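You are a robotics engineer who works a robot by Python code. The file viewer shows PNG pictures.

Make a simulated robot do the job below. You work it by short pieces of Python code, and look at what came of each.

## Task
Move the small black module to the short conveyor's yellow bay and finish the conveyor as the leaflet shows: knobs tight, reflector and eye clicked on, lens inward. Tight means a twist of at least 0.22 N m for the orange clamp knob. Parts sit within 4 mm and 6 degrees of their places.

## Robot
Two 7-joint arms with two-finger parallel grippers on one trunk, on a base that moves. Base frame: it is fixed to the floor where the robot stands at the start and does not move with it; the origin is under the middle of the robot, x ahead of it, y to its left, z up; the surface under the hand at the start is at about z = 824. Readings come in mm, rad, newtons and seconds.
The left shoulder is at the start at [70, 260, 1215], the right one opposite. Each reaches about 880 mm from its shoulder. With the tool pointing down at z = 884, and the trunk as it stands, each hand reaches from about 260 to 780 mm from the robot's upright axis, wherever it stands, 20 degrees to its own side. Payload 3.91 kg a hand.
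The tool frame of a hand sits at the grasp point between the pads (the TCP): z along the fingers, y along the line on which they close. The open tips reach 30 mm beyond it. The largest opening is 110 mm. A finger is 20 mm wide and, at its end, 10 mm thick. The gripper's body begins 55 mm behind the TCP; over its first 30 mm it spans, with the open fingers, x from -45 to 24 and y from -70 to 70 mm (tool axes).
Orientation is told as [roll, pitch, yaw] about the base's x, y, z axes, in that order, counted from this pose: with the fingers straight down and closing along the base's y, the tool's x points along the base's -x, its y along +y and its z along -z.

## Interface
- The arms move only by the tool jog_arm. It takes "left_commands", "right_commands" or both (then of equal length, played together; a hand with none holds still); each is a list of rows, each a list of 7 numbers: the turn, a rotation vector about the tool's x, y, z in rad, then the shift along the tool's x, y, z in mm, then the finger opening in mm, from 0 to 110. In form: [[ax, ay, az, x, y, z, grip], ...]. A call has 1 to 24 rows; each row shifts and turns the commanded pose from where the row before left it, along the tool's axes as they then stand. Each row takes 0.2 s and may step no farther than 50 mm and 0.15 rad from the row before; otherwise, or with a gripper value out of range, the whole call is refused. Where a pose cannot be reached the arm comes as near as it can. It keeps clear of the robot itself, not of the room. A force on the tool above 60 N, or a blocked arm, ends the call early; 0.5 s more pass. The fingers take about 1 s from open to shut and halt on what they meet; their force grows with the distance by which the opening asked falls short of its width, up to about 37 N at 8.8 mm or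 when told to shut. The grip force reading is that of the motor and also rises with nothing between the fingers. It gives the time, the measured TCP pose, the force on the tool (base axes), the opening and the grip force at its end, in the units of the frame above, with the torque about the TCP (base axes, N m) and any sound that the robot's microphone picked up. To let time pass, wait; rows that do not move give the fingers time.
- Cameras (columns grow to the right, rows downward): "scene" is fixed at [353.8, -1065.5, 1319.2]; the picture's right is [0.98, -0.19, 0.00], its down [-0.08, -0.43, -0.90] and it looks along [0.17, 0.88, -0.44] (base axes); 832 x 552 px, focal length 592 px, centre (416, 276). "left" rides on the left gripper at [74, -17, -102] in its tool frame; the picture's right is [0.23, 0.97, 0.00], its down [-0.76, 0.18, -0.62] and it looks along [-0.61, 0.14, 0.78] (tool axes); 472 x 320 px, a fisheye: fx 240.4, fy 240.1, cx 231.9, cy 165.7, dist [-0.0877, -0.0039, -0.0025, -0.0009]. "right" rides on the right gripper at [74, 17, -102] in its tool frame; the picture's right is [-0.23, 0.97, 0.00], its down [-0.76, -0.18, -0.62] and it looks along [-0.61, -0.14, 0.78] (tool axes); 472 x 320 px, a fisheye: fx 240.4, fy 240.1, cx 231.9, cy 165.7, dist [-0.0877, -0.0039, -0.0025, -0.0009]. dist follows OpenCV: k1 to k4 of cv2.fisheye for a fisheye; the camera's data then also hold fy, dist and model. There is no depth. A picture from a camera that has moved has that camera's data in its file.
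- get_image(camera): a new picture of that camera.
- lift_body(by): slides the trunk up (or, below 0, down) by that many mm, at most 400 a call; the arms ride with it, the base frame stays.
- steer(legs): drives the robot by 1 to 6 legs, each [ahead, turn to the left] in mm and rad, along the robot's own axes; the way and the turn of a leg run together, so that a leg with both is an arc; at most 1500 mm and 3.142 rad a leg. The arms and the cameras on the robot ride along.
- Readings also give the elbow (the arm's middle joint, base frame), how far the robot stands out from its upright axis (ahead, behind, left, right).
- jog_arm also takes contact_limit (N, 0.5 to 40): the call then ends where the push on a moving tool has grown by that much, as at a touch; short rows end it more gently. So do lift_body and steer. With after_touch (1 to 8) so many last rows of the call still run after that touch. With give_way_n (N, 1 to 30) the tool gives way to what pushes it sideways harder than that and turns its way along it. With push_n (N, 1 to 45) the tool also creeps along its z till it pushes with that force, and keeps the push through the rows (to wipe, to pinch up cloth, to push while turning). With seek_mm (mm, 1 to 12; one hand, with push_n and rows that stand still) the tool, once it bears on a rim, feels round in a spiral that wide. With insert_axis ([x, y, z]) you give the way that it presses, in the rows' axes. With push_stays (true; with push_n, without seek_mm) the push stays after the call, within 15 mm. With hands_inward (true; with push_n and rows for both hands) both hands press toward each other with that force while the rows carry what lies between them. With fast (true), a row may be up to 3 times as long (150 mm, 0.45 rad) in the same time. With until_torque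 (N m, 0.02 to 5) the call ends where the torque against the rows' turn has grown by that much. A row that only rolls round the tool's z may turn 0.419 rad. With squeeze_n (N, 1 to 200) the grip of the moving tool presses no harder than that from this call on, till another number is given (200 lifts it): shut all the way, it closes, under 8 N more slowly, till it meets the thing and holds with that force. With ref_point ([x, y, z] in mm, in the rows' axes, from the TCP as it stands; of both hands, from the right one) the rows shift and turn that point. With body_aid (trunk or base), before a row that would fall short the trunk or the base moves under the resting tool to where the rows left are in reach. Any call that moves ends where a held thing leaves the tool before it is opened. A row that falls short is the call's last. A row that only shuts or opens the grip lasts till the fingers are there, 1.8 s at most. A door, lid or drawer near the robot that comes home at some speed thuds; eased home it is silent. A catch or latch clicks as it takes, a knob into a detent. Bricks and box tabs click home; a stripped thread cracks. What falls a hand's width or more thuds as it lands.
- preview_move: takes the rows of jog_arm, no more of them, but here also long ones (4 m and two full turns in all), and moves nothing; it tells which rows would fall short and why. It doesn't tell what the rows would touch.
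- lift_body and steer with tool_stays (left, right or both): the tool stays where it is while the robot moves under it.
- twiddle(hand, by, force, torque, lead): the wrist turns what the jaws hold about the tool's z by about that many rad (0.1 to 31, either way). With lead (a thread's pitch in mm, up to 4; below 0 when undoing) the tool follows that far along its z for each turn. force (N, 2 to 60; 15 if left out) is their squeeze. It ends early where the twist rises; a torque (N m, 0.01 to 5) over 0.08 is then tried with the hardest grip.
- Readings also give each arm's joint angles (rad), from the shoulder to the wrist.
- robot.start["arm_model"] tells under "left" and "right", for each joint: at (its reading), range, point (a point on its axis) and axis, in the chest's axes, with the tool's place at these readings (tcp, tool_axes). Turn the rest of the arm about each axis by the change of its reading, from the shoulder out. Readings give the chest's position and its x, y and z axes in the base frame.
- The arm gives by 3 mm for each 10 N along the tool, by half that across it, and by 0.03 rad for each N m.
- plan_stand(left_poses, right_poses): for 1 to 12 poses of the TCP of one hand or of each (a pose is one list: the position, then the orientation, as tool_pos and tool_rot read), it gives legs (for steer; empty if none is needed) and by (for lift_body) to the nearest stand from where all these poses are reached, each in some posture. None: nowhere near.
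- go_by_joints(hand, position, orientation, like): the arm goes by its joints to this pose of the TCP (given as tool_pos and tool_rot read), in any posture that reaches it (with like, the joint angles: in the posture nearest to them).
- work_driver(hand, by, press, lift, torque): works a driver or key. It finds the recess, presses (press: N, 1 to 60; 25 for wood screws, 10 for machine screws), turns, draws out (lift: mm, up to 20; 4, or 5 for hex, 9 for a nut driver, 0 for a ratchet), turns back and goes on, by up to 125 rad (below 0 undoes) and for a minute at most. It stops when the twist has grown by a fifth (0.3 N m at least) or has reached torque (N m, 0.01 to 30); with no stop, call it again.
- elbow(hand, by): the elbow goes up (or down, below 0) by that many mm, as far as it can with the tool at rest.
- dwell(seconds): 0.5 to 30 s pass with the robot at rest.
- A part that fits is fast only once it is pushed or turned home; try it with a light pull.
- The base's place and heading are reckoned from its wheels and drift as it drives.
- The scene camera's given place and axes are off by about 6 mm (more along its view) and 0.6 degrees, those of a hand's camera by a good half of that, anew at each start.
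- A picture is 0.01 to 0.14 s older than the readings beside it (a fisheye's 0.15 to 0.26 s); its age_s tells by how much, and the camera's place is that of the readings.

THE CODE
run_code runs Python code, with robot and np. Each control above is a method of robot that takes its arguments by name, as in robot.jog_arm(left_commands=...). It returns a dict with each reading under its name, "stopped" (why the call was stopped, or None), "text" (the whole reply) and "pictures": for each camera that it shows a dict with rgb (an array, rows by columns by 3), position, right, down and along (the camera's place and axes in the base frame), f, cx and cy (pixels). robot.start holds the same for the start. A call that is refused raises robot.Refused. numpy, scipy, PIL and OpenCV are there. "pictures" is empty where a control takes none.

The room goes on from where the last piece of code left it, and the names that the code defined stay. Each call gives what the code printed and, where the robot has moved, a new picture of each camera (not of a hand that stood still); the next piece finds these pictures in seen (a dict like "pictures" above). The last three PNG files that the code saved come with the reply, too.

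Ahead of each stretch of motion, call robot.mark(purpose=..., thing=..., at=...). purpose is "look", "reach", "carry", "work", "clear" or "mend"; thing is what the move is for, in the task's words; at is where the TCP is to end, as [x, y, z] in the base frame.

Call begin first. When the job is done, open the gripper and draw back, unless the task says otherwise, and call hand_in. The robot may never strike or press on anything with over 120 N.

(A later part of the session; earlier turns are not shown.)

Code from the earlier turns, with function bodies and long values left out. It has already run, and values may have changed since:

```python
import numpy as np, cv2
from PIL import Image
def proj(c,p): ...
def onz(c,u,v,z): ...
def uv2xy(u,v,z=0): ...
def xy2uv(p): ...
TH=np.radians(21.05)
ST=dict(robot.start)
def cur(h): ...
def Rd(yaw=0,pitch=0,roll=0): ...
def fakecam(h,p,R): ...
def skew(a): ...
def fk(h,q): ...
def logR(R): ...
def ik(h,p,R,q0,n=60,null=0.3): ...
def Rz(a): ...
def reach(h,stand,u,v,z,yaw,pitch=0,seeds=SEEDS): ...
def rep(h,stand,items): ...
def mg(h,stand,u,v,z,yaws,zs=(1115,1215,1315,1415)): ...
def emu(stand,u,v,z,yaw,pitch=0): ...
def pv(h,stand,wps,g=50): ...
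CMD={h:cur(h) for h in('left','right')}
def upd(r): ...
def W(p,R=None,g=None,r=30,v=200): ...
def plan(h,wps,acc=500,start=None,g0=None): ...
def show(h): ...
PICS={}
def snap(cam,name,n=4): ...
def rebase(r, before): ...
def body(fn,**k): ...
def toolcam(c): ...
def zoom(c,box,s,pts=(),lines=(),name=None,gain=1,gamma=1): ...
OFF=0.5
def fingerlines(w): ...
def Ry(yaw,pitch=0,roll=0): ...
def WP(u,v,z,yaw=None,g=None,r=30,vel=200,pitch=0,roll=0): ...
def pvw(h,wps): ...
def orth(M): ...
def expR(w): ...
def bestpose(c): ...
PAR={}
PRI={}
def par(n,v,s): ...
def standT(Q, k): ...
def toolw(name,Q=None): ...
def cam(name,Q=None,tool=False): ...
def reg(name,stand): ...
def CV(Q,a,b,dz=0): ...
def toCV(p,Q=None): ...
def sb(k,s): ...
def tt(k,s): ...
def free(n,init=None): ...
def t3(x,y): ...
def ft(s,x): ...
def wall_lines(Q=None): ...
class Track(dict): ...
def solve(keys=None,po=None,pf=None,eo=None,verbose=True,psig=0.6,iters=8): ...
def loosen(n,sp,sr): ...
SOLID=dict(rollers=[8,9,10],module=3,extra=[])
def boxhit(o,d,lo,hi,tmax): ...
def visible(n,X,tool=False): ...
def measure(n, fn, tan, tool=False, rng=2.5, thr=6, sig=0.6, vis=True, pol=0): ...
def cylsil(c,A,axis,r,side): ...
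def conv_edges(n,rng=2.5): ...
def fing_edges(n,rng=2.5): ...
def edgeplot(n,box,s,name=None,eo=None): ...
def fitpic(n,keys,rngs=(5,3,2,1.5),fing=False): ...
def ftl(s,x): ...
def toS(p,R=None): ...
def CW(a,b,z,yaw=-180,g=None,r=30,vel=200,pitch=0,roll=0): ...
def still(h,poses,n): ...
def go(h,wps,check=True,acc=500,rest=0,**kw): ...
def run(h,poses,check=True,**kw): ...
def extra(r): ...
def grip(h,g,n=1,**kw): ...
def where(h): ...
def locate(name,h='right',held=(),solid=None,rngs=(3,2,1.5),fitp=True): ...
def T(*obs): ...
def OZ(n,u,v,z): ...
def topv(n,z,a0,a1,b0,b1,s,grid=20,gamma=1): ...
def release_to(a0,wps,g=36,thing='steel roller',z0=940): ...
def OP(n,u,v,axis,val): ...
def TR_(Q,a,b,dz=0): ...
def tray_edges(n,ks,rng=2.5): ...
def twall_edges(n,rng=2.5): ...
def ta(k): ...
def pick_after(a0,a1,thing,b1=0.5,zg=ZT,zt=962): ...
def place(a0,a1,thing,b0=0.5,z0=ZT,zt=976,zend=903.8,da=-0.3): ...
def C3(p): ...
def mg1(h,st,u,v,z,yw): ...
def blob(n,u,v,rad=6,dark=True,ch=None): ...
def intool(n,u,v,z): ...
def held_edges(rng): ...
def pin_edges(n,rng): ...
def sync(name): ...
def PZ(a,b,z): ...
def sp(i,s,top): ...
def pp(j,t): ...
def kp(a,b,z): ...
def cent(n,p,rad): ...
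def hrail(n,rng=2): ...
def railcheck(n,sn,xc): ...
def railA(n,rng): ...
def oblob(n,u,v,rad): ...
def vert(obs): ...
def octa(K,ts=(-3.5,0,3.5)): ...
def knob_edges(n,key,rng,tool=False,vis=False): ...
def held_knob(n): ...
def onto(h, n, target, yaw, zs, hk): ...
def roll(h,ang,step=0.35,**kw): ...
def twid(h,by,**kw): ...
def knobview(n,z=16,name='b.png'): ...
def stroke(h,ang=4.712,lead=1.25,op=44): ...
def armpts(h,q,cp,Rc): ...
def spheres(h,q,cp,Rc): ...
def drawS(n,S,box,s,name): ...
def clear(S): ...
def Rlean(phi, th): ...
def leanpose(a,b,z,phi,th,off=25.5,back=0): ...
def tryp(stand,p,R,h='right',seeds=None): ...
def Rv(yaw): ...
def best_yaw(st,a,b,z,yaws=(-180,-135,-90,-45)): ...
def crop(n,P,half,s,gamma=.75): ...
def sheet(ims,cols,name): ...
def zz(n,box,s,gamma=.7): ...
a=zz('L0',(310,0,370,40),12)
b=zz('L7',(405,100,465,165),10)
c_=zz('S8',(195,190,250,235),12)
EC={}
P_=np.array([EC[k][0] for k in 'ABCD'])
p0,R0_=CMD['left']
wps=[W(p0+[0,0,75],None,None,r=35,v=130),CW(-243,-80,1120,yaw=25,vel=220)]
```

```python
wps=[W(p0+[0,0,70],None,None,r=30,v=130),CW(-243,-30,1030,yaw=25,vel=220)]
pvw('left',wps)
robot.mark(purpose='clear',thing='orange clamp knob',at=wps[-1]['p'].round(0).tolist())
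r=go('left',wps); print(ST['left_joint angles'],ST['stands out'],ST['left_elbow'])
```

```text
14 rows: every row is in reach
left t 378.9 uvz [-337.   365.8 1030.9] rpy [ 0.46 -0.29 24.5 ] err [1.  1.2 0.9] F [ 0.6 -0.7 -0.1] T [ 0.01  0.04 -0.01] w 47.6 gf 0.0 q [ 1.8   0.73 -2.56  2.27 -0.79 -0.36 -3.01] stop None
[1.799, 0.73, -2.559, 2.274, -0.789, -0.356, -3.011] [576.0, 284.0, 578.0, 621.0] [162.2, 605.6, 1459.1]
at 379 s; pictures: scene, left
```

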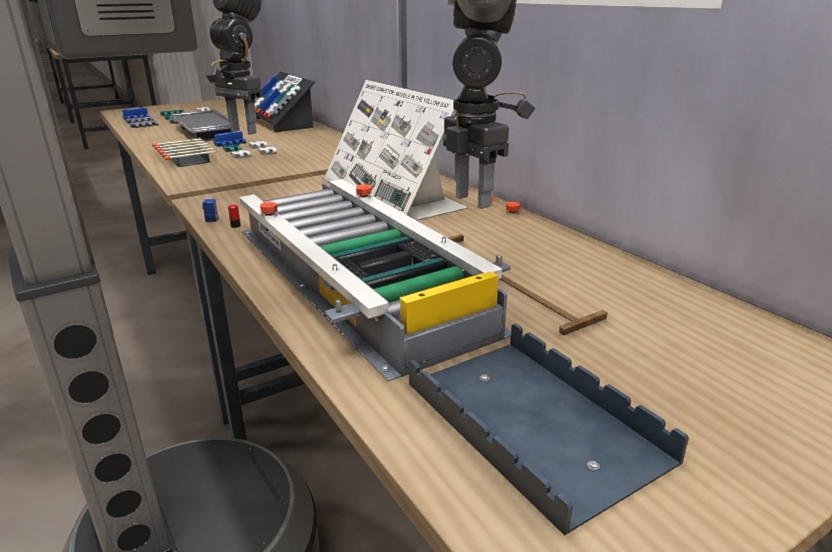

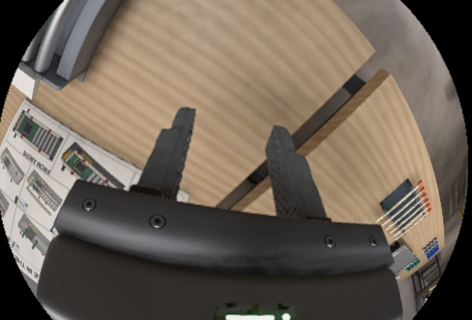

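```python
q=np.array(ST['right_joint angles']); p,R=cur('right')
for sh in np.linspace(2.3,48,7):
    c=uv2xy(3,28,1417); Rb=Rz(TH+np.radians(sh)); q,err,m_,pts=ik('right',Rb.T@(p-c),Rb.T@R,q,30,null=0.1); print(round(sh),q.round(2),round(err,1),m_.min().round(2),xy2uv(c+Rb@pts[3]).round())
q48=q.copy()
st=(3,28,48,1417)
def follow(q,poses,st=st,h='right',null=.05,verbose=True):
    c=uv2xy(st[0],st[1],st[3]); Rb=Rz(TH+np.radians(st[2])); out=[]
    for i in range(len(poses)-1):
        (p0,R0),(p1,R1)=poses[i],poses[i+1]; worst=(9,0); cl=None; er=0
        for t in np.linspace(0,1,9)[1:]:
            pp=p0+(p1-p0)*t; RR=R0@expR(t*logR(R0.T@R1)); q,err,m_,_=ik(h,Rb.T@(pp-c),Rb.T@RR,q,16,null=null); er=max(er,err)
            if m_.min()<worst[0]: worst=(m_.min(),m_.argmin()+1)
            k=clear(spheres(h,q,c,Rb)); cl=k if cl is None else {n:min(cl[n],k[n]) for n in k}
        if verbose: print(i,C3(p1),q.round(2),'err %.1f margin %.2f(j%d)'%((er,)+worst),cl)
    return q
q=follow(q48,[(p,R),leanpose(166,488,831,10,33,back=130),leanpose(166,488,831,10,33),leanpose(166,488,950,10,33),leanpose(425,104,985,10,33),leanpose(425,104,934,10,33),(PZ(425,104,957),Rv(-170))])
```

```text
2 [ 1.57  0.9  -2.04  1.78 -1.11 -0.1  -0.67] 0.0 0.36 [ 530.  375. 1403.]
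10 [ 1.57  1.12 -2.05  1.89 -1.11 -0.15 -0.65] 0.0 0.35 [ 538.  385. 1402.]
18 [ 1.53  1.35 -2.01  1.98 -1.13 -0.2  -0.67] 0.0 0.34 [ 542.  388. 1399.]
25 [ 1.43  1.57 -1.93  2.04 -1.11 -0.23 -0.71] 0.0 0.35 [ 540.  387. 1402.]
33 [ 1.27  1.78 -1.87  2.08 -1.01 -0.23 -0.76] 0.0 0.43 [ 527.  390. 1423.]
40 [ 1.11  1.96 -1.91  2.09 -0.81 -0.2  -0.83] 0.0 0.42 [ 501.  402. 1459.]
48 [ 1.    2.09 -2.05  2.08 -0.57 -0.16 -0.9 ] 0.0 0.44 [ 463.  424. 1494.]
0 [180.7 404.6 961.4] [ 1.06  1.32 -1.82  1.62 -0.43 -0.59 -0.8 ] err 0.0 margin 0.43(j4) {'wall': 84, 'leaf': 32, 'table': 165}
1 [168.4 474.3 852.4] [ 0.86  0.98 -1.79  0.94 -0.24 -0.26 -0.87] err 0.0 margin 0.75(j3) {'wall': 14, 'leaf': 33, 'table': 56}
2 [168.4 474.3 971.4] [ 1.05  1.23 -1.69  1.34 -0.51 -0.42 -0.89] err 0.0 margin 0.79(j3) {'wall': 14, 'leaf': 36, 'table': 70}
3 [ 427.4   90.3 1006.4] [-0.09  1.47 -2.19  2.25  1.47 -0.56 -1.8 ] err 62.7 margin 0.00(j5) {'wall': 62, 'leaf': 54, 'table': 179}
4 [427.4  90.3 955.4] [-0.46  1.39 -1.67  2.09  1.39 -0.62 -1.71] err 40.6 margin 0.00(j5) {'wall': 330, 'leaf': 342, 'table': 159}
5 [425. 104. 957.] [-0.22  1.74 -1.4   2.07  0.06 -0.34 -0.89] err 0.0 margin 0.23(j5) {'wall': 298, 'leaf': 326, 'table': 164}
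at 379 s; pictures: none, as the robot has not moved
```

```python
SD=[[1.0,2.0,-2.0,2.0,-.6,-.2,-.9],[.5,1.8,-1.5,1.8,0,-.2,0],[1.0,1.2,-1.5,1.8,-.8,-.2,0],[1.0,1.8,-1.8,1.8,-.5,.3,1.5]]
for sh in (42,48):
  st=(3,28,sh,1417); print(st)
  for nm,(a,b) in dict(FR=(425.3,103.7),NR=(425.3,-103.7)).items():
    for phi in (30,60,90,120,150,180,210):
        o=[]
        for z in (934,985):
            r=tryp(st,*leanpose(a,b,z,phi,33),seeds=SD); o.append('%5.2f(j%d) q=%s'%(r[0],r[2],r[1].round(1)))
        print(' ',nm,phi,*o)
```

```text
(3, 28, 42, 1417)
  FR 30  0.35(j5) q=[-0.2  1.5 -1.8  2.   1.1 -0.4 -1.8]  0.31(j5) q=[-0.   1.6 -2.   2.2  1.2 -0.3 -1.9]
  FR 60  0.56(j5) q=[ 0.   1.6 -2.   1.9  0.9 -0.  -2.1]  0.51(j4) q=[-0.   1.7 -1.9  2.   0.9  0.  -2.1]
  FR 90  0.62(j7) q=[-0.   1.6 -1.8  1.7  0.6  0.3 -2.4]  0.60(j7) q=[-0.   1.8 -1.8  1.9  0.6  0.4 -2.4]
  FR 120  0.13(j7) q=[-0.1  1.7 -1.4  1.7  0.1  0.6 -2.9]  0.20(j7) q=[-0.3  1.8 -1.3  1.8  0.2  0.6 -2.8]
  FR 150  0.22(j7) q=[ 0.7  1.6 -1.8  1.6 -0.6  0.5  2.8]  0.25(j7) q=[ 0.8  1.7 -1.8  1.7 -0.8  0.5  2.8]
  FR 180  0.43(j5) q=[ 0.8  1.5 -1.8  1.6 -1.   0.3  2.3]  0.33(j5) q=[ 0.4  1.6 -1.2  1.8 -1.1  0.3  2.4]
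  FR 210  0.26(j5) q=[ 1.   1.4 -1.9  1.7 -1.2  0.1  2.1]  0.10(j5) q=[ 1.1  1.5 -1.8  1.9 -1.4  0.1  2.1]
  NR 30  0.05(j5) q=[-1.   1.  -1.3  2.1  1.4 -0.2 -2.4] -0.16(j1) q=[-1.2  1.1 -1.2  2.3  1.5 -0.1 -2.5]
  NR 60  0.16(j5) q=[-0.8  1.2 -1.6  2.   1.3 -0.  -2.6]  0.06(j5) q=[-0.9  1.3 -1.6  2.1  1.4  0.  -2.7]
  NR 90  0.18(j7) q=[-0.5  1.4 -1.9  2.   1.1  0.1 -2.8]  0.10(j7) q=[-0.5  1.5 -1.9  2.1  1.1  0.2 -2.9]
  NR 120 -0.36(j7) q=[-0.2  1.5 -1.9  2.   0.6  0.2  3. ]  0.08(j3) q=[ 1.5  2.4 -2.5  2.1 -0.8  0.2  2.9]
  NR 150  0.23(j7) q=[ 0.1  1.6 -1.9  2.1 -0.   0.1  2.8]  0.26(j7) q=[ 0.3  1.8 -2.   2.2 -0.1  0.1  2.7]
  NR 180  0.35(j4) q=[ 0.1  1.6 -1.6  2.2 -0.5 -0.1  2.5]  0.22(j4) q=[ 0.5  1.7 -1.9  2.3 -0.6 -0.1  2.5]
  NR 210  0.25(j4) q=[ 0.2  1.4 -1.5  2.3 -1.  -0.4  2.4]  0.09(j4) q=[ 0.6  1.5 -1.8  2.4 -1.  -0.4  2.5]
(3, 28, 48, 1417)
  FR 30  0.16(j5) q=[-0.5  1.4 -1.7  2.   1.3 -0.4 -1.8]  0.05(j5) q=[-0.4  1.5 -1.8  2.1  1.4 -0.3 -1.9]
  FR 60  0.30(j5) q=[-0.4  1.5 -1.8  1.8  1.2 -0.  -2. ]  0.25(j5) q=[-0.2  1.6 -2.   1.9  1.2  0.  -2.1]
  FR 90  0.56(j5) q=[-0.1  1.6 -1.9  1.7  0.9  0.3 -2.3]  0.55(j5) q=[-0.1  1.7 -1.9  1.8  0.9  0.3 -2.3]
  FR 120  0.24(j7) q=[-0.1  1.6 -1.7  1.6  0.4  0.6 -2.8]  0.25(j7) q=[-0.3  1.8 -1.6  1.7  0.5  0.6 -2.8]
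  FR 150  0.16(j7) q=[ 0.6  1.7 -2.   1.6 -0.4  0.6  2.8]  0.25(j7) q=[ 0.9  1.8 -2.   1.7 -0.7  0.6  2.8]
  FR 180  0.63(j7) q=[ 0.6  1.6 -1.7  1.7 -0.8  0.4  2.4]  0.60(j7) q=[ 0.3  1.7 -1.4  1.8 -0.9  0.4  2.4]
  FR 210  0.39(j5) q=[ 0.8  1.5 -1.8  1.8 -1.1  0.1  2.1]  0.32(j5) q=[ 0.2  1.6 -1.2  1.9 -1.1  0.1  2.1]
  NR 30  0.01(j5) q=[-1.1  0.9 -1.2  2.   1.5 -0.1 -2.4] -0.59(j1) q=[-1.2  1.  -1.3  2.2  1.5 -0.1 -2.5]
  NR 60  0.09(j5) q=[-1.   1.1 -1.5  1.9  1.4  0.  -2.5] -0.02(j5) q=[-1.   1.2 -1.5  2.1  1.5  0.1 -2.6]
  NR 90  0.22(j7) q=[-0.7  1.3 -1.8  1.9  1.2  0.1 -2.8]  0.13(j7) q=[-0.7  1.4 -1.8  2.   1.3  0.2 -2.9]
  NR 120 -0.23(j3) q=[ 1.6  2.5 -2.6  1.9 -0.9  0.2  2.7]  0.05(j3) q=[ 1.4  2.5 -2.5  2.1 -0.8  0.2  2.8]
  NR 150  0.23(j7) q=[-0.1  1.6 -1.9  2.   0.3  0.1  2.8]  0.29(j7) q=[-0.   1.7 -2.   2.2  0.2  0.1  2.7]
  NR 180  0.38(j4) q=[-0.   1.6 -1.7  2.1 -0.2 -0.1  2.5]  0.24(j4) q=[ 0.2  1.7 -1.9  2.3 -0.3 -0.1  2.4]
  NR 210  0.26(j4) q=[ 0.   1.5 -1.5  2.3 -0.7 -0.5  2.3]  0.11(j4) q=[-0.   1.6 -1.5  2.4 -0.7 -0.5  2.4]
at 379 s; pictures: none, as the robot has not moved
```

```python
robot.mark(purpose='reach',thing='orange clamp knob',at=leanpose(166,488,831,10,33)[0].round(0).tolist())
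pre=cur('right')
r=robot.steer(legs=[[0,0.728]],tool_stays='right'); upd(r); extra(r); print(r['text'])
for h in CMD: CMD[h]=cur(h)
```

```text
time_s: 385.7
left_tool_pos: [-118.5, 465.9, 1030.9]
left_tool_rot: [0.007, -0.003, 1.514]
left_force: [0.4, -0.2, 0.4]
left_ft_torque: [0.02, -0.02, -0.01]
left_gripper_width: 47.6
left_grip_force: 0.0
left_joint angles: [1.785, 0.737, -2.548, 2.269, -0.798, -0.358, -3.014]
left_elbow: [-270.7, 546.2, 1454.5]
right_tool_pos: [615.1, -173.1, 1030.7]
right_tool_rot: [0.002, 0.009, -2.794]
right_force: [0.3, -0.3, -1.1]
right_ft_torque: [-0.02, -0.02, -0.01]
right_gripper_width: 49.7
right_grip_force: 0.1
right_joint angles: [1.546, 2.138, -2.089, 2.07, -1.073, -0.243, -0.929]
right_elbow: [512.2, -351.4, 1409.9]
trunk travel left (down, up): [-931.0, 9.0]
robot x, y, heading: [26.3, 2.6, 1.121]
stands out: [438.0, 284.0, 581.0, 697.0]
chest position: [26.0, 5.1, 1420.4]
chest axes: [[0.4339, 0.901, -0.0001], [-0.901, 0.4339, 0.0], [0.0001, 0.0, 1.0]]
at 386 s; pictures: scene, right, left
```

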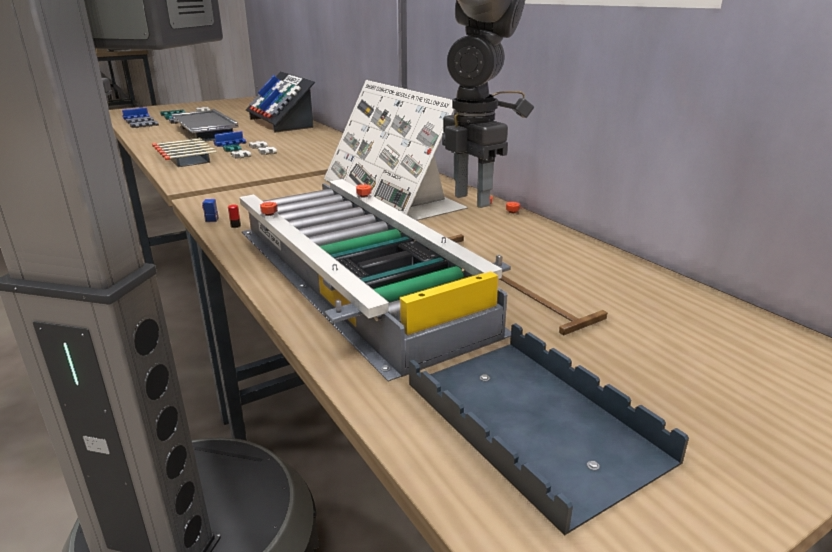

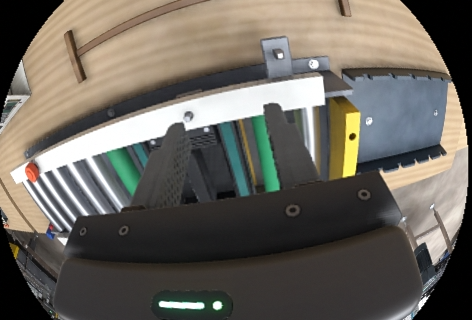

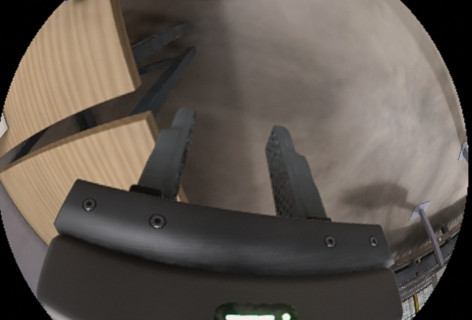

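```python
print(SOLID.keys())
par('stand2',[0,0,0],[6,6,.02]); STAND=2
c=snap('right','R21',4); reg('R21',2); c['held']=[]; c['solid']=dict(SOLID); 
E=fitpic('R21',['stand2'],rngs=(8,6,4,3,2,1.5))
edgeplot('R21',(0,0,472,240),2.8,'a.png',eo=E)
```

```text
dict_keys(['rollers', 'module', 'extra'])
it 2 n 46 median |r| 0.88 prior 1.5
R21 {'stand2': array([ 4.032, -1.056,  0.02 ])}
at 386 s; pictures: a.png
```

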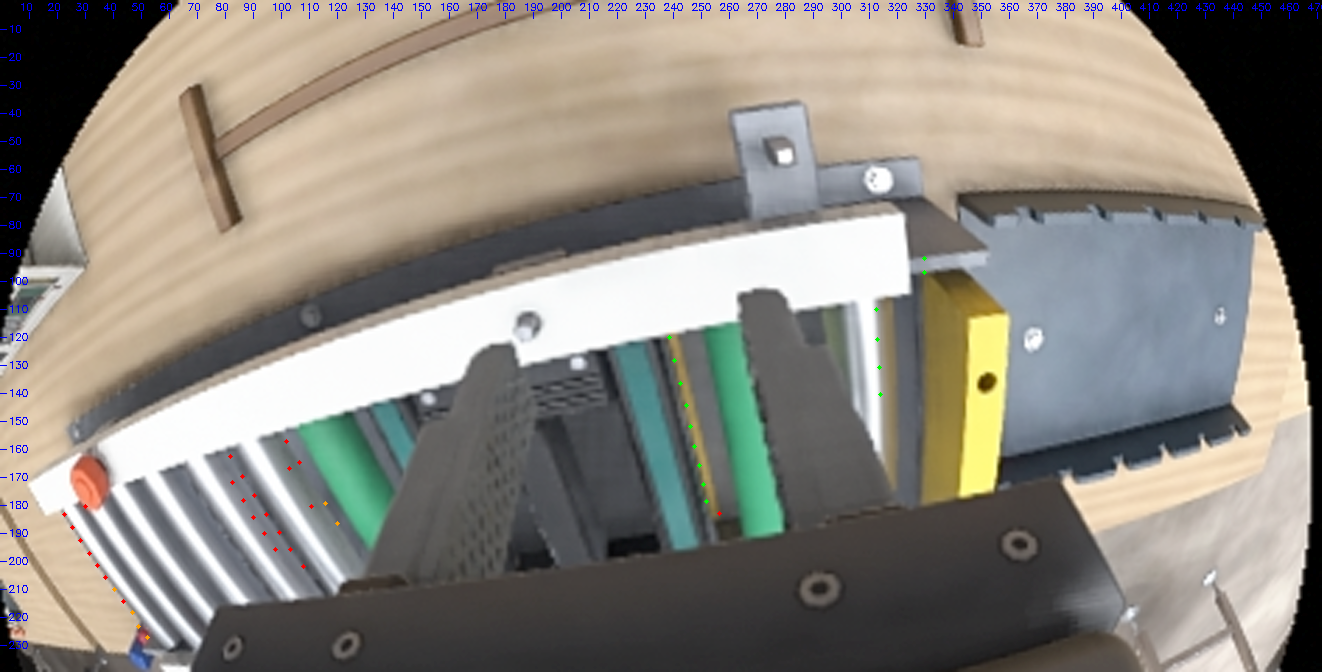

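```python
from scipy.optimize import least_squares
def lk(n0,n1,pts,win=17):
    g0=cv2.cvtColor(PICS[n0]['rgb'].astype(np.uint8),cv2.COLOR_RGB2GRAY); g1=cv2.cvtColor(PICS[n1]['rgb'].astype(np.uint8),cv2.COLOR_RGB2GRAY)
    p1,st_,e=cv2.calcOpticalFlowPyrLK(g0,g1,np.array(pts,np.float32).reshape(-1,1,2),None,winSize=(win,win),maxLevel=2); return p1.reshape(-1,2),e.ravel()
F=[(262,40,899),(287,38,899),(279,55,908),(314,64,820),(328,57,820),(322,77,914),(324,104,914),(189,117,918),(111,113,820),(66,34,830),(83,80,830),(347,16,830),(352,137,927),(369,121,820),(435,113,820),(352,93,899),(347,113,927),(28,153,820),(30,97,820),(207,130,895)]
p1,e=lk('R20','R21',[f[:2] for f in F]); X=np.array([onz(cam('R20'),f[0],f[1],f[2]) for f in F])
def res(x):
    PAR['stand2']=x[:3].copy(); PAR['pic_R21']=np.r_[0,0,x[3],x[4],x[5],0]; return np.r_[(proj(cam('R21'),X)-p1).ravel(),x[3]/1.5*.3,x[4:6]/.003*.3]
s=least_squares(res,np.zeros(6),loss='soft_l1',f_scale=.3,x_scale=[1,1,.003,1,.003,.003]); print(s.x, res(s.x)[:-3].reshape(-1,2).round(1).tolist())
print(where('right'),C3(toolw('R21')[0]),C3(toolw('R20')[0]),PAR['pic_R20'])
```

```text
[-5.324  2.676  0.012  2.492  0.001  0.001] [[0.3, -0.2], [-0.1, -0.1], [-0.1, -0.0], [-0.1, -0.1], [21.1, -1.7], [-0.3, 0.0], [-0.3, -0.3], [-0.1, 0.0], [0.2, 0.5], [-0.0, -0.1], [0.0, 0.2], [-0.0, 0.3], [-0.1, 0.0], [-0.2, 0.0], [-0.1, 0.1], [0.3, 0.2], [0.2, 0.2], [-0.8, -0.1], [0.2, 0.1], [0.1, 0.0]]
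[ 469.6  127.6 1030.7] [ 470.   127.7 1033.1] [ 469.4  129.1 1033.2] [0.766 0.182 2.756 0.002 0.002 0.001]
at 386 s; pictures: none, as the robot has not moved
```

```python
def LW(a,b,z,phi,th=33,back=0,g=None,r=30,vel=200,off=25.5):
    p,R=toS(*leanpose(a,b,z,phi,th,off=off,back=back)); return W(p,R,g,r,vel)
ST2=(3,28,43.5,1420)
wps=[LW(172,488,831,12,back=150,g=52,r=60),LW(166,488,831,12,back=70,vel=130)]
q=follow(np.array(ST['right_joint angles']),[toolw('R21'),leanpose(172,488,831,12,33,back=150),leanpose(166,488,831,12,33,back=70),leanpose(166,488,831,12,33)],st=ST2,null=0.02)
pvw('right',wps)
```

```text
0 [191.9 394.5 978.2] [ 1.45  1.21 -2.29  1.65 -0.38 -0.56 -0.73] err 0.0 margin 0.22(j3) {'wall': 94, 'leaf': 43, 'table': 181}
1 [176.8 437.1 911.1] [ 1.19  1.04 -2.15  1.29 -0.27 -0.4  -0.76] err 0.0 margin 0.30(j3) {'wall': 51, 'leaf': 40, 'table': 114}
2 [168.9 474.4 852.4] [ 0.99  0.84 -2.05  0.84 -0.2  -0.18 -0.79] err 0.0 margin 0.43(j3) {'wall': 14, 'leaf': 47, 'table': 56}
14 rows: every row is in reach
at 386 s; pictures: scene
```

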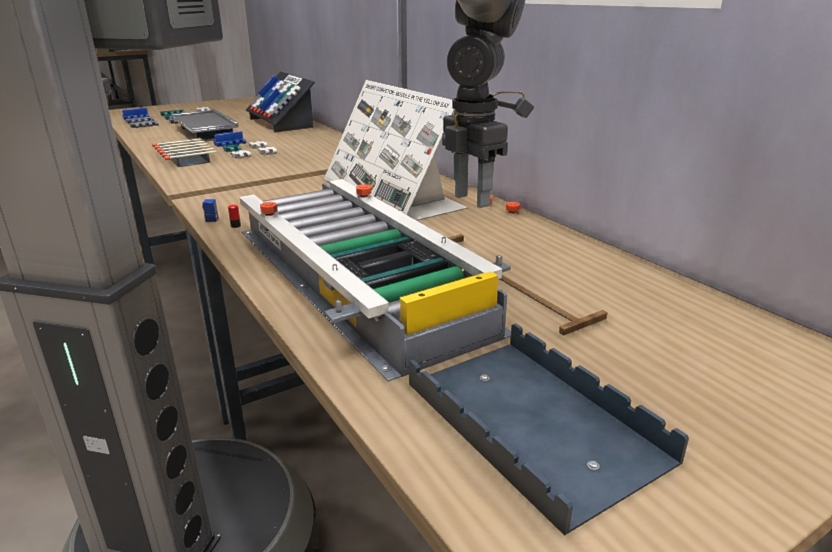

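```python
robot.mark(purpose='reach',thing='orange clamp knob',at=LW(166,488,831,12)['p'].round(0).tolist())
r=go('right',wps,rest=2)
c=snap('right','R22',4); reg('R22',2); c['held']=[]; c['solid']=dict(SOLID); c['cmd']=CMD['right']
Image.fromarray(zoom(cam('R22'),(60,0,360,220),4,pts=[PZ(166,488,838),PZ(88,467,838)],gamma=.8)).save('a.png'); print(C3(toolw('R22')[0]))
```

```text
right t 389.2 uvz [ 96.2 828.1 910.9] rpy [   0.     33.12 -169.16] err [ 0.4  1.2 -0.2] F [ 1.  -0.6 -0.4] T [ 0.03 -0.01  0.  ] w 51.6 gf 0.1 q [ 1.18  1.05 -2.12  1.28 -0.27 -0.4  -0.77] stop None
[177.1 438.3 911. ]
at 389 s; pictures: scene, right, a.png
```

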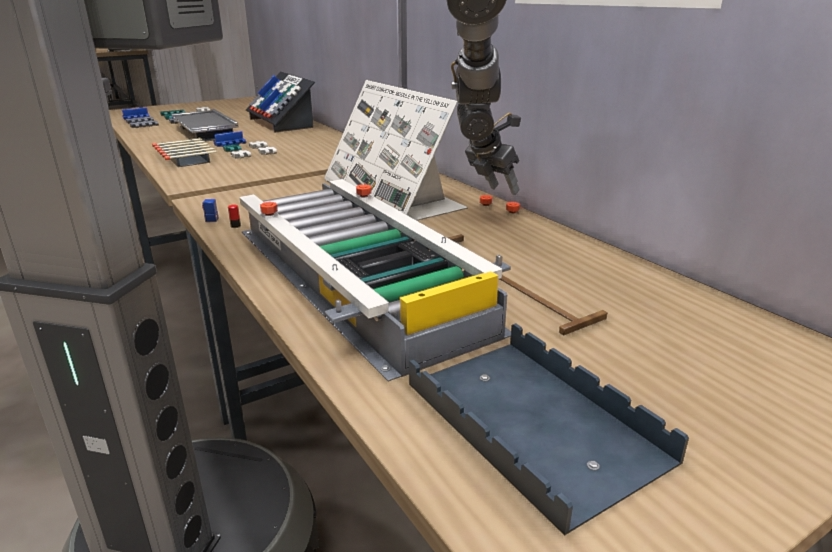

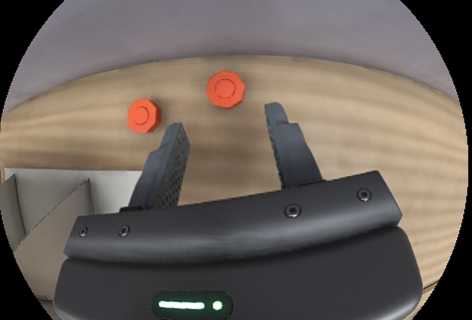

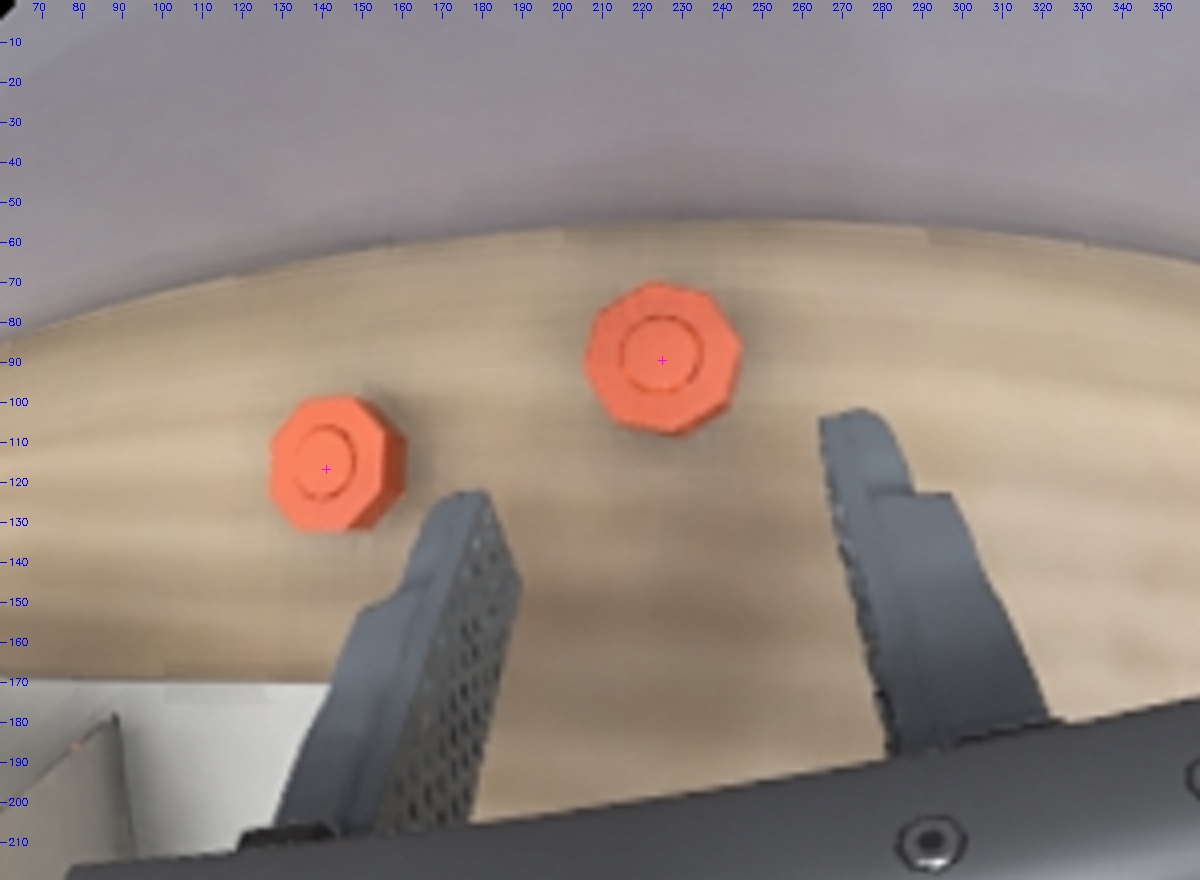

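```python
print(PAR['kA'],PAR['kB'],PAR['hk'],PRI['kA'],PRI['hk'])
for key,(u,v) in dict(kD=(224.8,87.8),kC=(140.5,114.8)).items():
    o=OZ('R22',u,v,838); best=None
    for ph in np.radians(np.arange(0,45,7.5)):
        par(key,[o[0],o[1],ph,838,15.75],[2,2,.3,2.,.05])
        for rng in (3,2,1.5):
            E=knob_edges('R22',key,rng); sd=solve([key],po=[],pf=[],eo=E,verbose=False)
        e=E[0]; rr=np.abs(((proj(cam('R22'),e[1](PAR,cam('R22')))-e[2])*e[3]).sum(1)).mean()
        if best is None or rr<best[0]: best=(rr,PAR[key].copy())
    PAR[key]=best[1]; print(key,best,np.degrees(best[1][2])%45)
Image.fromarray(topv('R22',838,50,210,440,540,7)).save('a.png')
print([OZ('R22',u,v,817) for u,v in [(160,58.5),(230,54.3),(300,57)]])
```

```text
[-156.853  134.496    0.124  838.04    15.756] [-262.061  133.589    0.306  838.04    15.755] [-0.382  0.214 -0.011 16.066 15.747] (array([-156.9  ,  134.3  ,    0.157,  837.   ,   15.7  ]), array([3. , 3. , 0.2, 2. , 0.5])) (array([ 0.  ,  0.46,  0.  , 16.  , 15.75]), array([2.  , 1.  , 0.1 , 0.7 , 0.05]))
kD (np.float64(0.09225775264054033), array([165.379, 489.265,  -0.229, 837.213,  15.744])) 31.87360712542832
kC (np.float64(0.08186197320803562), array([ 86.838, 468.268,   0.771, 837.252,  15.743])) 44.186054806429226
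[array([ 93.5, 531. , 817. ]), array([166.5, 528.9, 817. ]), array([233.6, 528.1, 817. ])]
at 389 s; pictures: a.png
```

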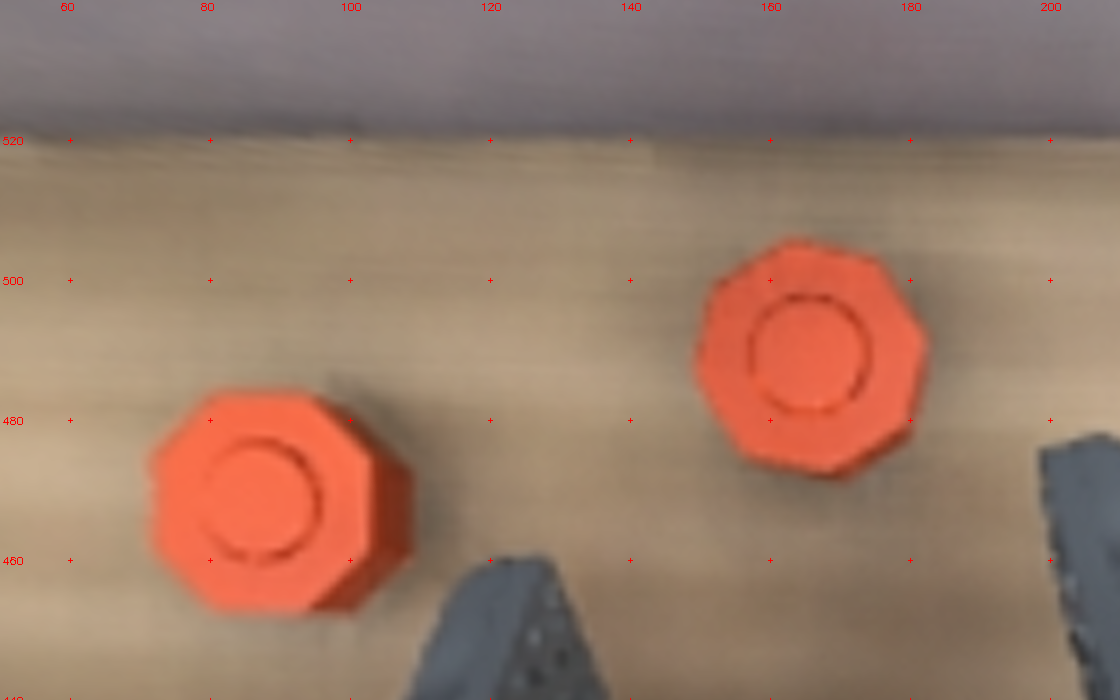

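```python
KD=PAR['kD'][:2].copy(); KC=PAR['kC'][:2].copy()
c_=uv2xy(3,28,1420); Rb=Rz(TH+np.radians(43.5)); qn=np.array(ST['right_joint angles'])
for K,phis in ((KD,(22,27,31.9)),(KC,(44.2,))):
  for th in (33,37,40):
    for phi in phis:
        p,R=leanpose(K[0],K[1],831,phi,th); q,err,m_,_=ik('right',Rb.T@(p-c_),Rb.T@R,qn,30,null=.02); S=spheres('right',q,c_,Rb)
        d={}
        for pp,r_,nm in S: d[nm]=min(d.get(nm,1e3),round(529-toCV(pp)[1]-r_))
        print(th,phi,round(err,1),q.round(2),{k:d[k] for k in('cam','body','tip')},clear(S))
```

```text
33 22 0.0 [ 0.99  0.86 -2.11  0.81 -0.09 -0.07 -0.91] {'cam': 10, 'body': 35, 'tip': 18} {'wall': 10, 'leaf': 78, 'table': 56}
33 27 0.0 [ 0.98  0.86 -2.12  0.78 -0.04  0.   -0.97] {'cam': 9, 'body': 28, 'tip': 16} {'wall': 8, 'leaf': 88, 'table': 56}
33 31.9 0.0 [ 0.97  0.86 -2.14  0.75  0.01  0.07 -1.03] {'cam': 7, 'body': 22, 'tip': 14} {'wall': 7, 'leaf': 98, 'table': 56}
37 22 0.0 [ 0.96  0.87 -2.11  0.85 -0.   -0.14 -0.91] {'cam': 20, 'body': 40, 'tip': 18} {'wall': 17, 'leaf': 81, 'table': 50}
37 27 0.0 [ 0.95  0.87 -2.13  0.82  0.05 -0.07 -0.98] {'cam': 18, 'body': 33, 'tip': 16} {'wall': 15, 'leaf': 92, 'table': 50}
37 31.9 0.0 [ 0.94  0.87 -2.14  0.77  0.1   0.01 -1.03] {'cam': 16, 'body': 27, 'tip': 14} {'wall': 13, 'leaf': 103, 'table': 50}
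40 22 0.0 [ 0.94  0.88 -2.11  0.86  0.06 -0.19 -0.92] {'cam': 28, 'body': 43, 'tip': 18} {'wall': 17, 'leaf': 83, 'table': 45}
40 27 0.0 [ 0.93  0.88 -2.13  0.83  0.12 -0.11 -0.98] {'cam': 26, 'body': 37, 'tip': 16} {'wall': 15, 'leaf': 95, 'table': 45}
40 31.9 0.0 [ 0.91  0.88 -2.14  0.78  0.17 -0.03 -1.03] {'cam': 23, 'body': 30, 'tip': 14} {'wall': 13, 'leaf': 102, 'table': 45}
33 44.2 0.0 [ 1.01  0.78 -2.17  0.75  0.01  0.12 -1.16] {'cam': 25, 'body': 28, 'tip': 31} {'wall': 24, 'leaf': 42, 'table': 56}
37 44.2 0.0 [ 0.98  0.79 -2.16  0.77  0.1   0.07 -1.16] {'cam': 33, 'body': 32, 'tip': 31} {'wall': 30, 'leaf': 48, 'table': 50}
40 44.2 0.0 [ 0.95  0.8  -2.16  0.78  0.18  0.04 -1.16] {'cam': 38, 'body': 35, 'tip': 31} {'wall': 30, 'leaf': 53, 'table': 45}
at 389 s; pictures: none, as the robot has not moved
```

```python
TL=38; OFK=24.5
sync('R22')
wps=[LW(KD[0],KD[1],831,31.9,TL,back=30,g=47,r=14,vel=110,off=OFK),LW(KD[0],KD[1],831,31.9,TL,vel=45,off=OFK)]
pvw('right',wps)
robot.mark(purpose='reach',thing='orange clamp knob',at=wps[-1]['p'].round(0).tolist())
r=go('right',wps,rest=2)
c=snap('right','R23',4); reg('R23',2); c['held']=[]; c['solid']=dict(SOLID); c['cmd']=CMD['right']
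par('kk',PAR['kD'],[2,2,.1,2.,.05])
for rng in (4,3,2,1.5):
    E=knob_edges('R23','kk',rng,vis=True); sd=solve(['kk'],po=[],pf=[],eo=E,verbose=False)
p,R=toolw('R23'); print(PAR['kk'],sd['kk'],'in tool',(R.T@(PZ(PAR['kk'][0],PAR['kk'][1],PAR['kk'][3]-7)-p)).round(2))
edgeplot('R23',(150,50,320,200),6,'a.png',eo=E)
```

```text
8 rows: every row is in reach
right t 391.2 uvz [ 93.9 866.9 851. ] rpy [  -0.34   37.99 -149.56] err [0.9 0.5 0.7] F [-0.3  0.6  0.4] T [ 0.01  0.01 -0.04] w 47.5 gf 0.0 q [ 0.92  0.88 -2.11  0.77  0.12  0.   -1.04] stop None
[164.772 491.397  -0.246 835.602  15.734] [0.177 0.1   0.023 0.676 0.049] in tool [-0.57 -0.44 28.17]
at 391 s; pictures: scene, right, a.png
```

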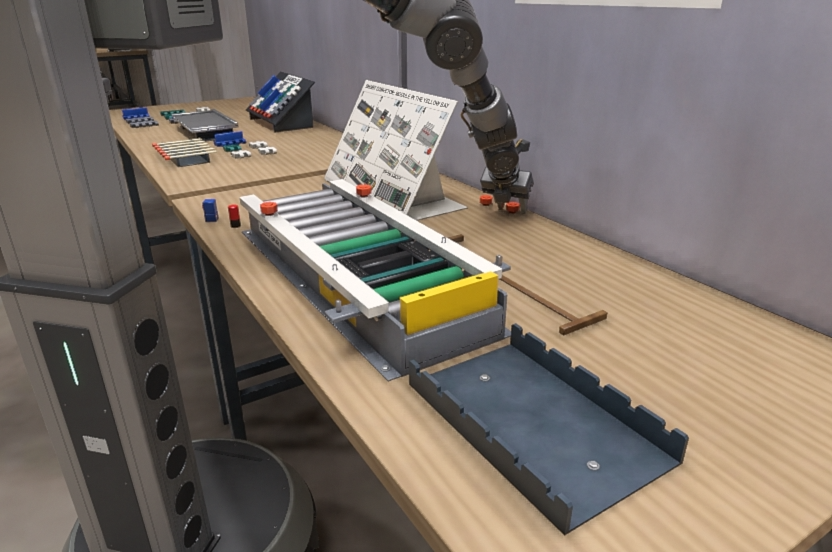

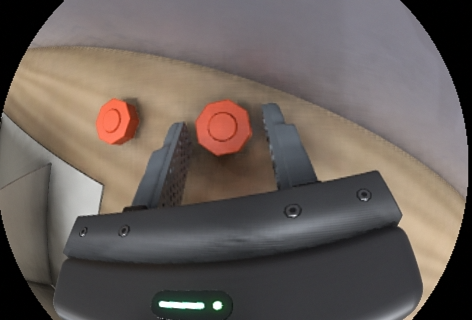

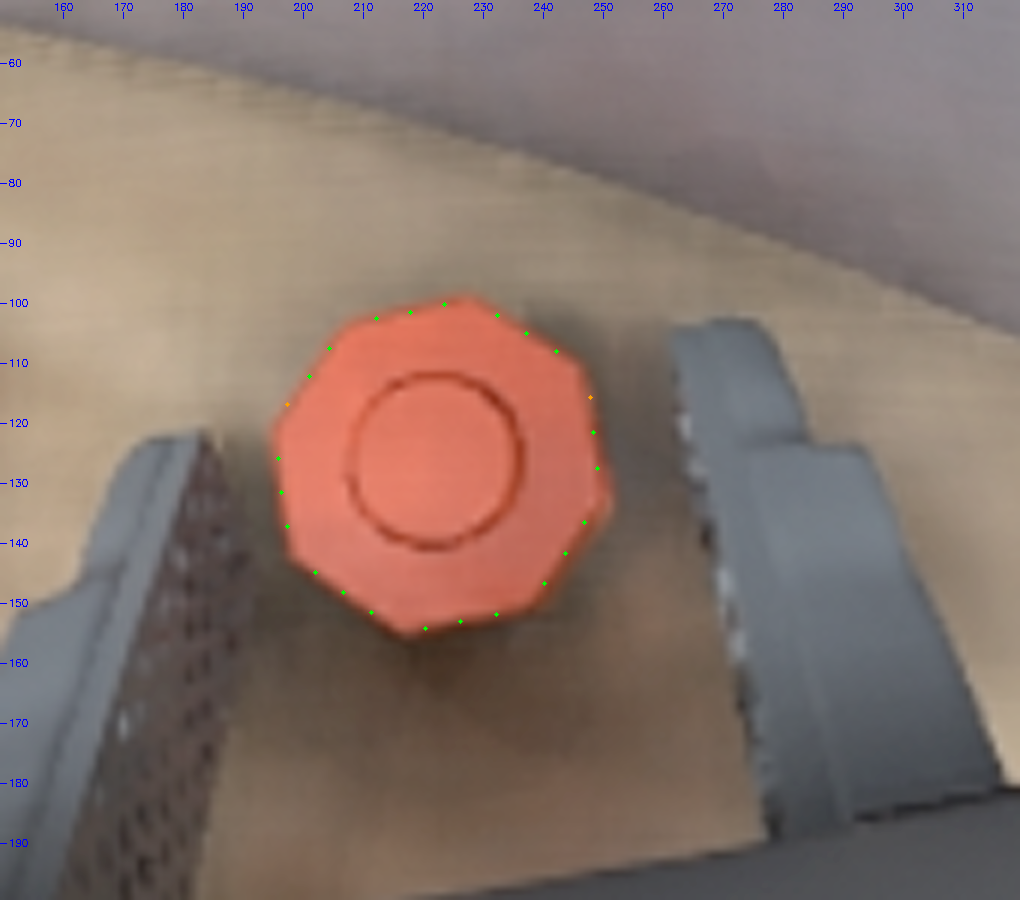

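```python
p,R=CMD['right']; p2=p+R@np.array([-.3,-.3,3.0])
r=run('right',[(p2,R,43),(p2,R,0),(p2,R,0),(p2,R,0)],check=False)
c=snap('right','R24',4); reg('R24',2); c['held']=[]; c['solid']=dict(SOLID); c['cmd']=CMD['right']
par('kk',PAR['kk']*[1,1,1,1,1],[3,3,.1,3.,.05])
for rng in (4,3,2,1.5):
    E=knob_edges('R24','kk',rng,vis=False); sd=solve(['kk'],po=[],pf=[],eo=E,verbose=False)
p,R=toolw('R24'); print(PAR['kk'],sd['kk'],'in tool',(R.T@(PZ(PAR['kk'][0],PAR['kk'][1],PAR['kk'][3]-7)-p)).round(2),'up in tool',R.T@[0,0,1])
edgeplot('R24',(150,50,320,200),6,'a.png',eo=E)
```

```text
right t 392.3 uvz [ 93.  866.5 849.8] rpy [  -0.11   37.93 -149.56] err [ 1.1 -1.1  2. ] F [ 0.6 -0.7  2.8] T [ 0.02 -0.03  0.01] w 30.5 gf 37.5 q [ 0.91  0.87 -2.11  0.75  0.12  0.01 -1.03] stop None
[165.036 489.887  -0.219 835.841  15.735] [0.202 0.104 0.024 0.718 0.049] in tool [-0.69 -0.25 26.11] up in tool [ 0.615 -0.001 -0.789]
at 392 s; pictures: scene, right, a.png
```

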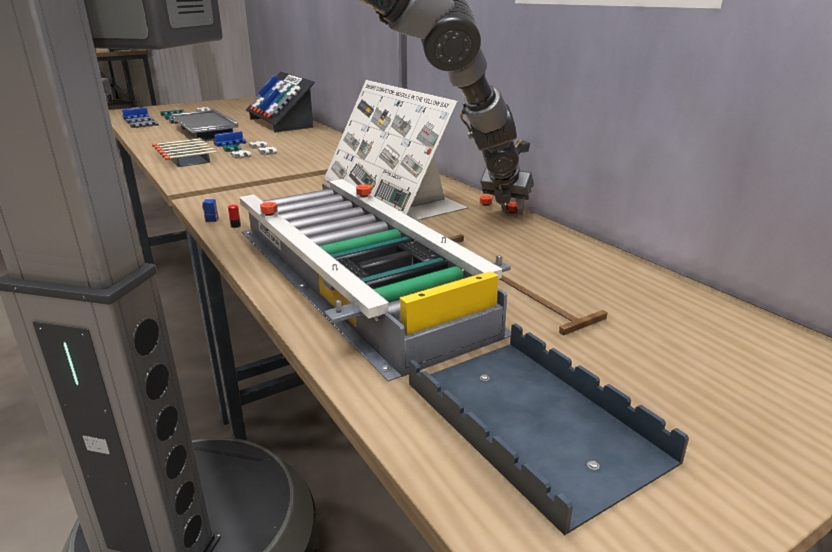

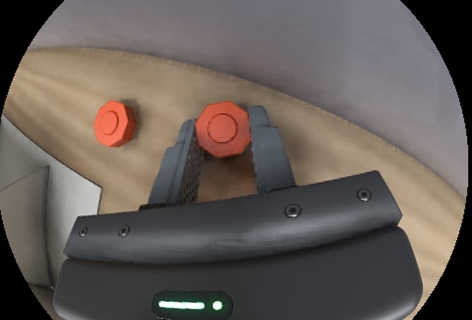

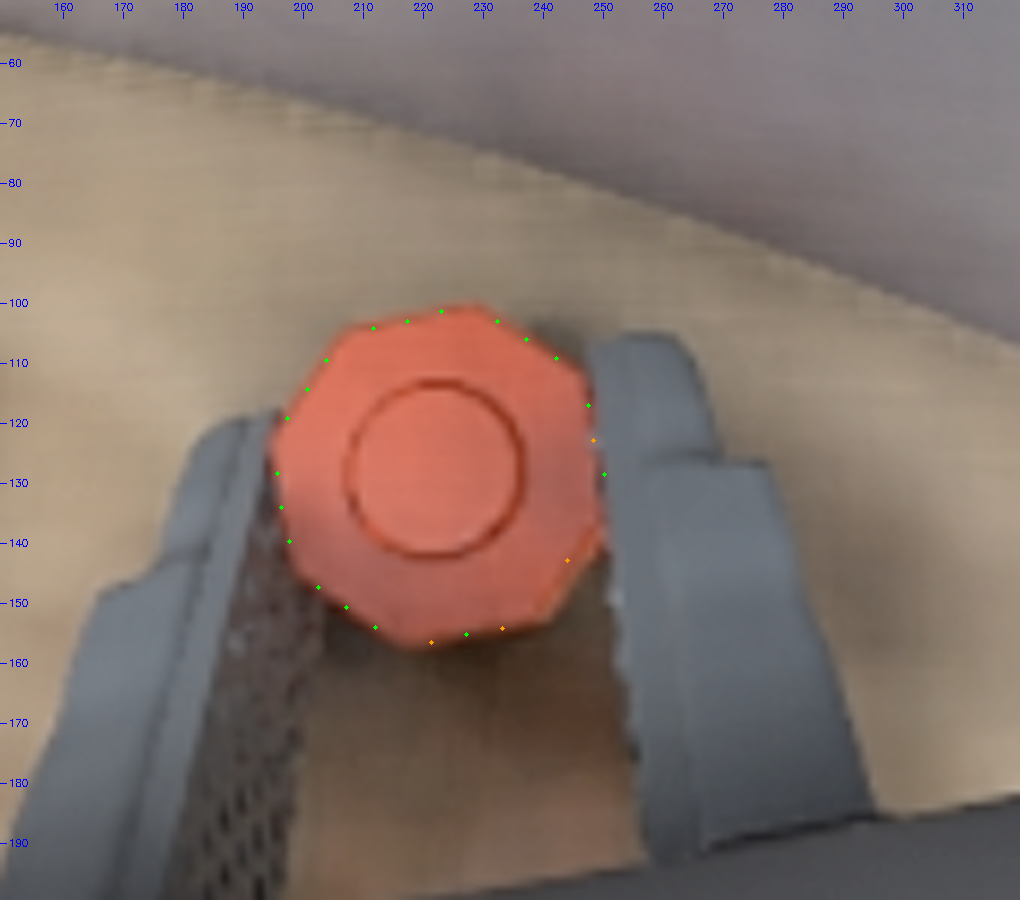

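```python
KT=np.array([-0.69,-0.25,26.11])
def KW(a,b,z,phi,back=0,g=None,r=30,vel=200,th=None):
    R=Rlean(phi,th or TL); p=PZ(a,b,z)-R@(KT+[0,0,back]); p,R=toS(p,R); return W(p,R,g,r,vel)
p,R=CMD['right']
wps=[W(p+[0,0,6]-R[:,2]*10,None,None,r=5,v=60),W(p+[0,0,15]-R[:,2]*80,None,None,r=50,v=170),KW(425.3,103.7,937.5,90,back=55,vel=220)]
Rs,ts=standT(PAR,2)
q=follow(np.array(ST['right_joint angles']),[toolw('R24')]+[(Rs@w['p']+ts,Rs@(R if w['R'] is None else w['R'])) for w in wps],st=ST2,null=0.02)
pvw('right',wps)
robot.mark(purpose='carry',thing='orange clamp knob',at=KW(425.3,103.7,934,90)['p'].round(0).tolist())
r=go('right',wps,rest=2)
c=snap('right','R25',4); reg('R25',2); c['held']=[]; c['solid']=dict(SOLID); c['cmd']=CMD['right']
Image.fromarray(zoom(cam('R25'),(120,20,340,200),5,pts=[PZ(425.3,103.7,923.5)],gamma=.9)).save('a.png'); print(C3(toolw('R25')[0]))
```

```text
0 [175.5 472.4 861.6] [ 0.93  0.93 -2.05  0.87  0.07 -0.04 -1.12] err 0.0 margin 0.46(j3) {'wall': 13, 'leaf': 97, 'table': 48}
1 [198.3 435.9 925.8] [ 1.05  1.19 -2.    1.32 -0.01 -0.23 -1.25] err 0.0 margin 0.52(j3) {'wall': 21, 'leaf': 77, 'table': 67}
2 [ 474.7  104.  1001.8] [ 0.6   1.75 -2.43  1.67  0.69  0.56 -2.36] err 0.0 margin 0.14(j3) {'wall': 93, 'leaf': 102, 'table': 132}
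16 rows: every row is in reach
right t 396.2 uvz [ 388.   488.7 1003.1] rpy [ -0.06  37.99 -91.35] err [0.9 0.6 1.3] F [1.  0.3 0.1] T [ 0.04 -0.01  0.02] w 30.5 gf 36.6 q [ 0.3   1.69 -2.26  1.65  0.86  0.52 -2.29] stop None
[ 475.6  104.5 1003.6]
at 396 s; pictures: scene, right, a.png
```

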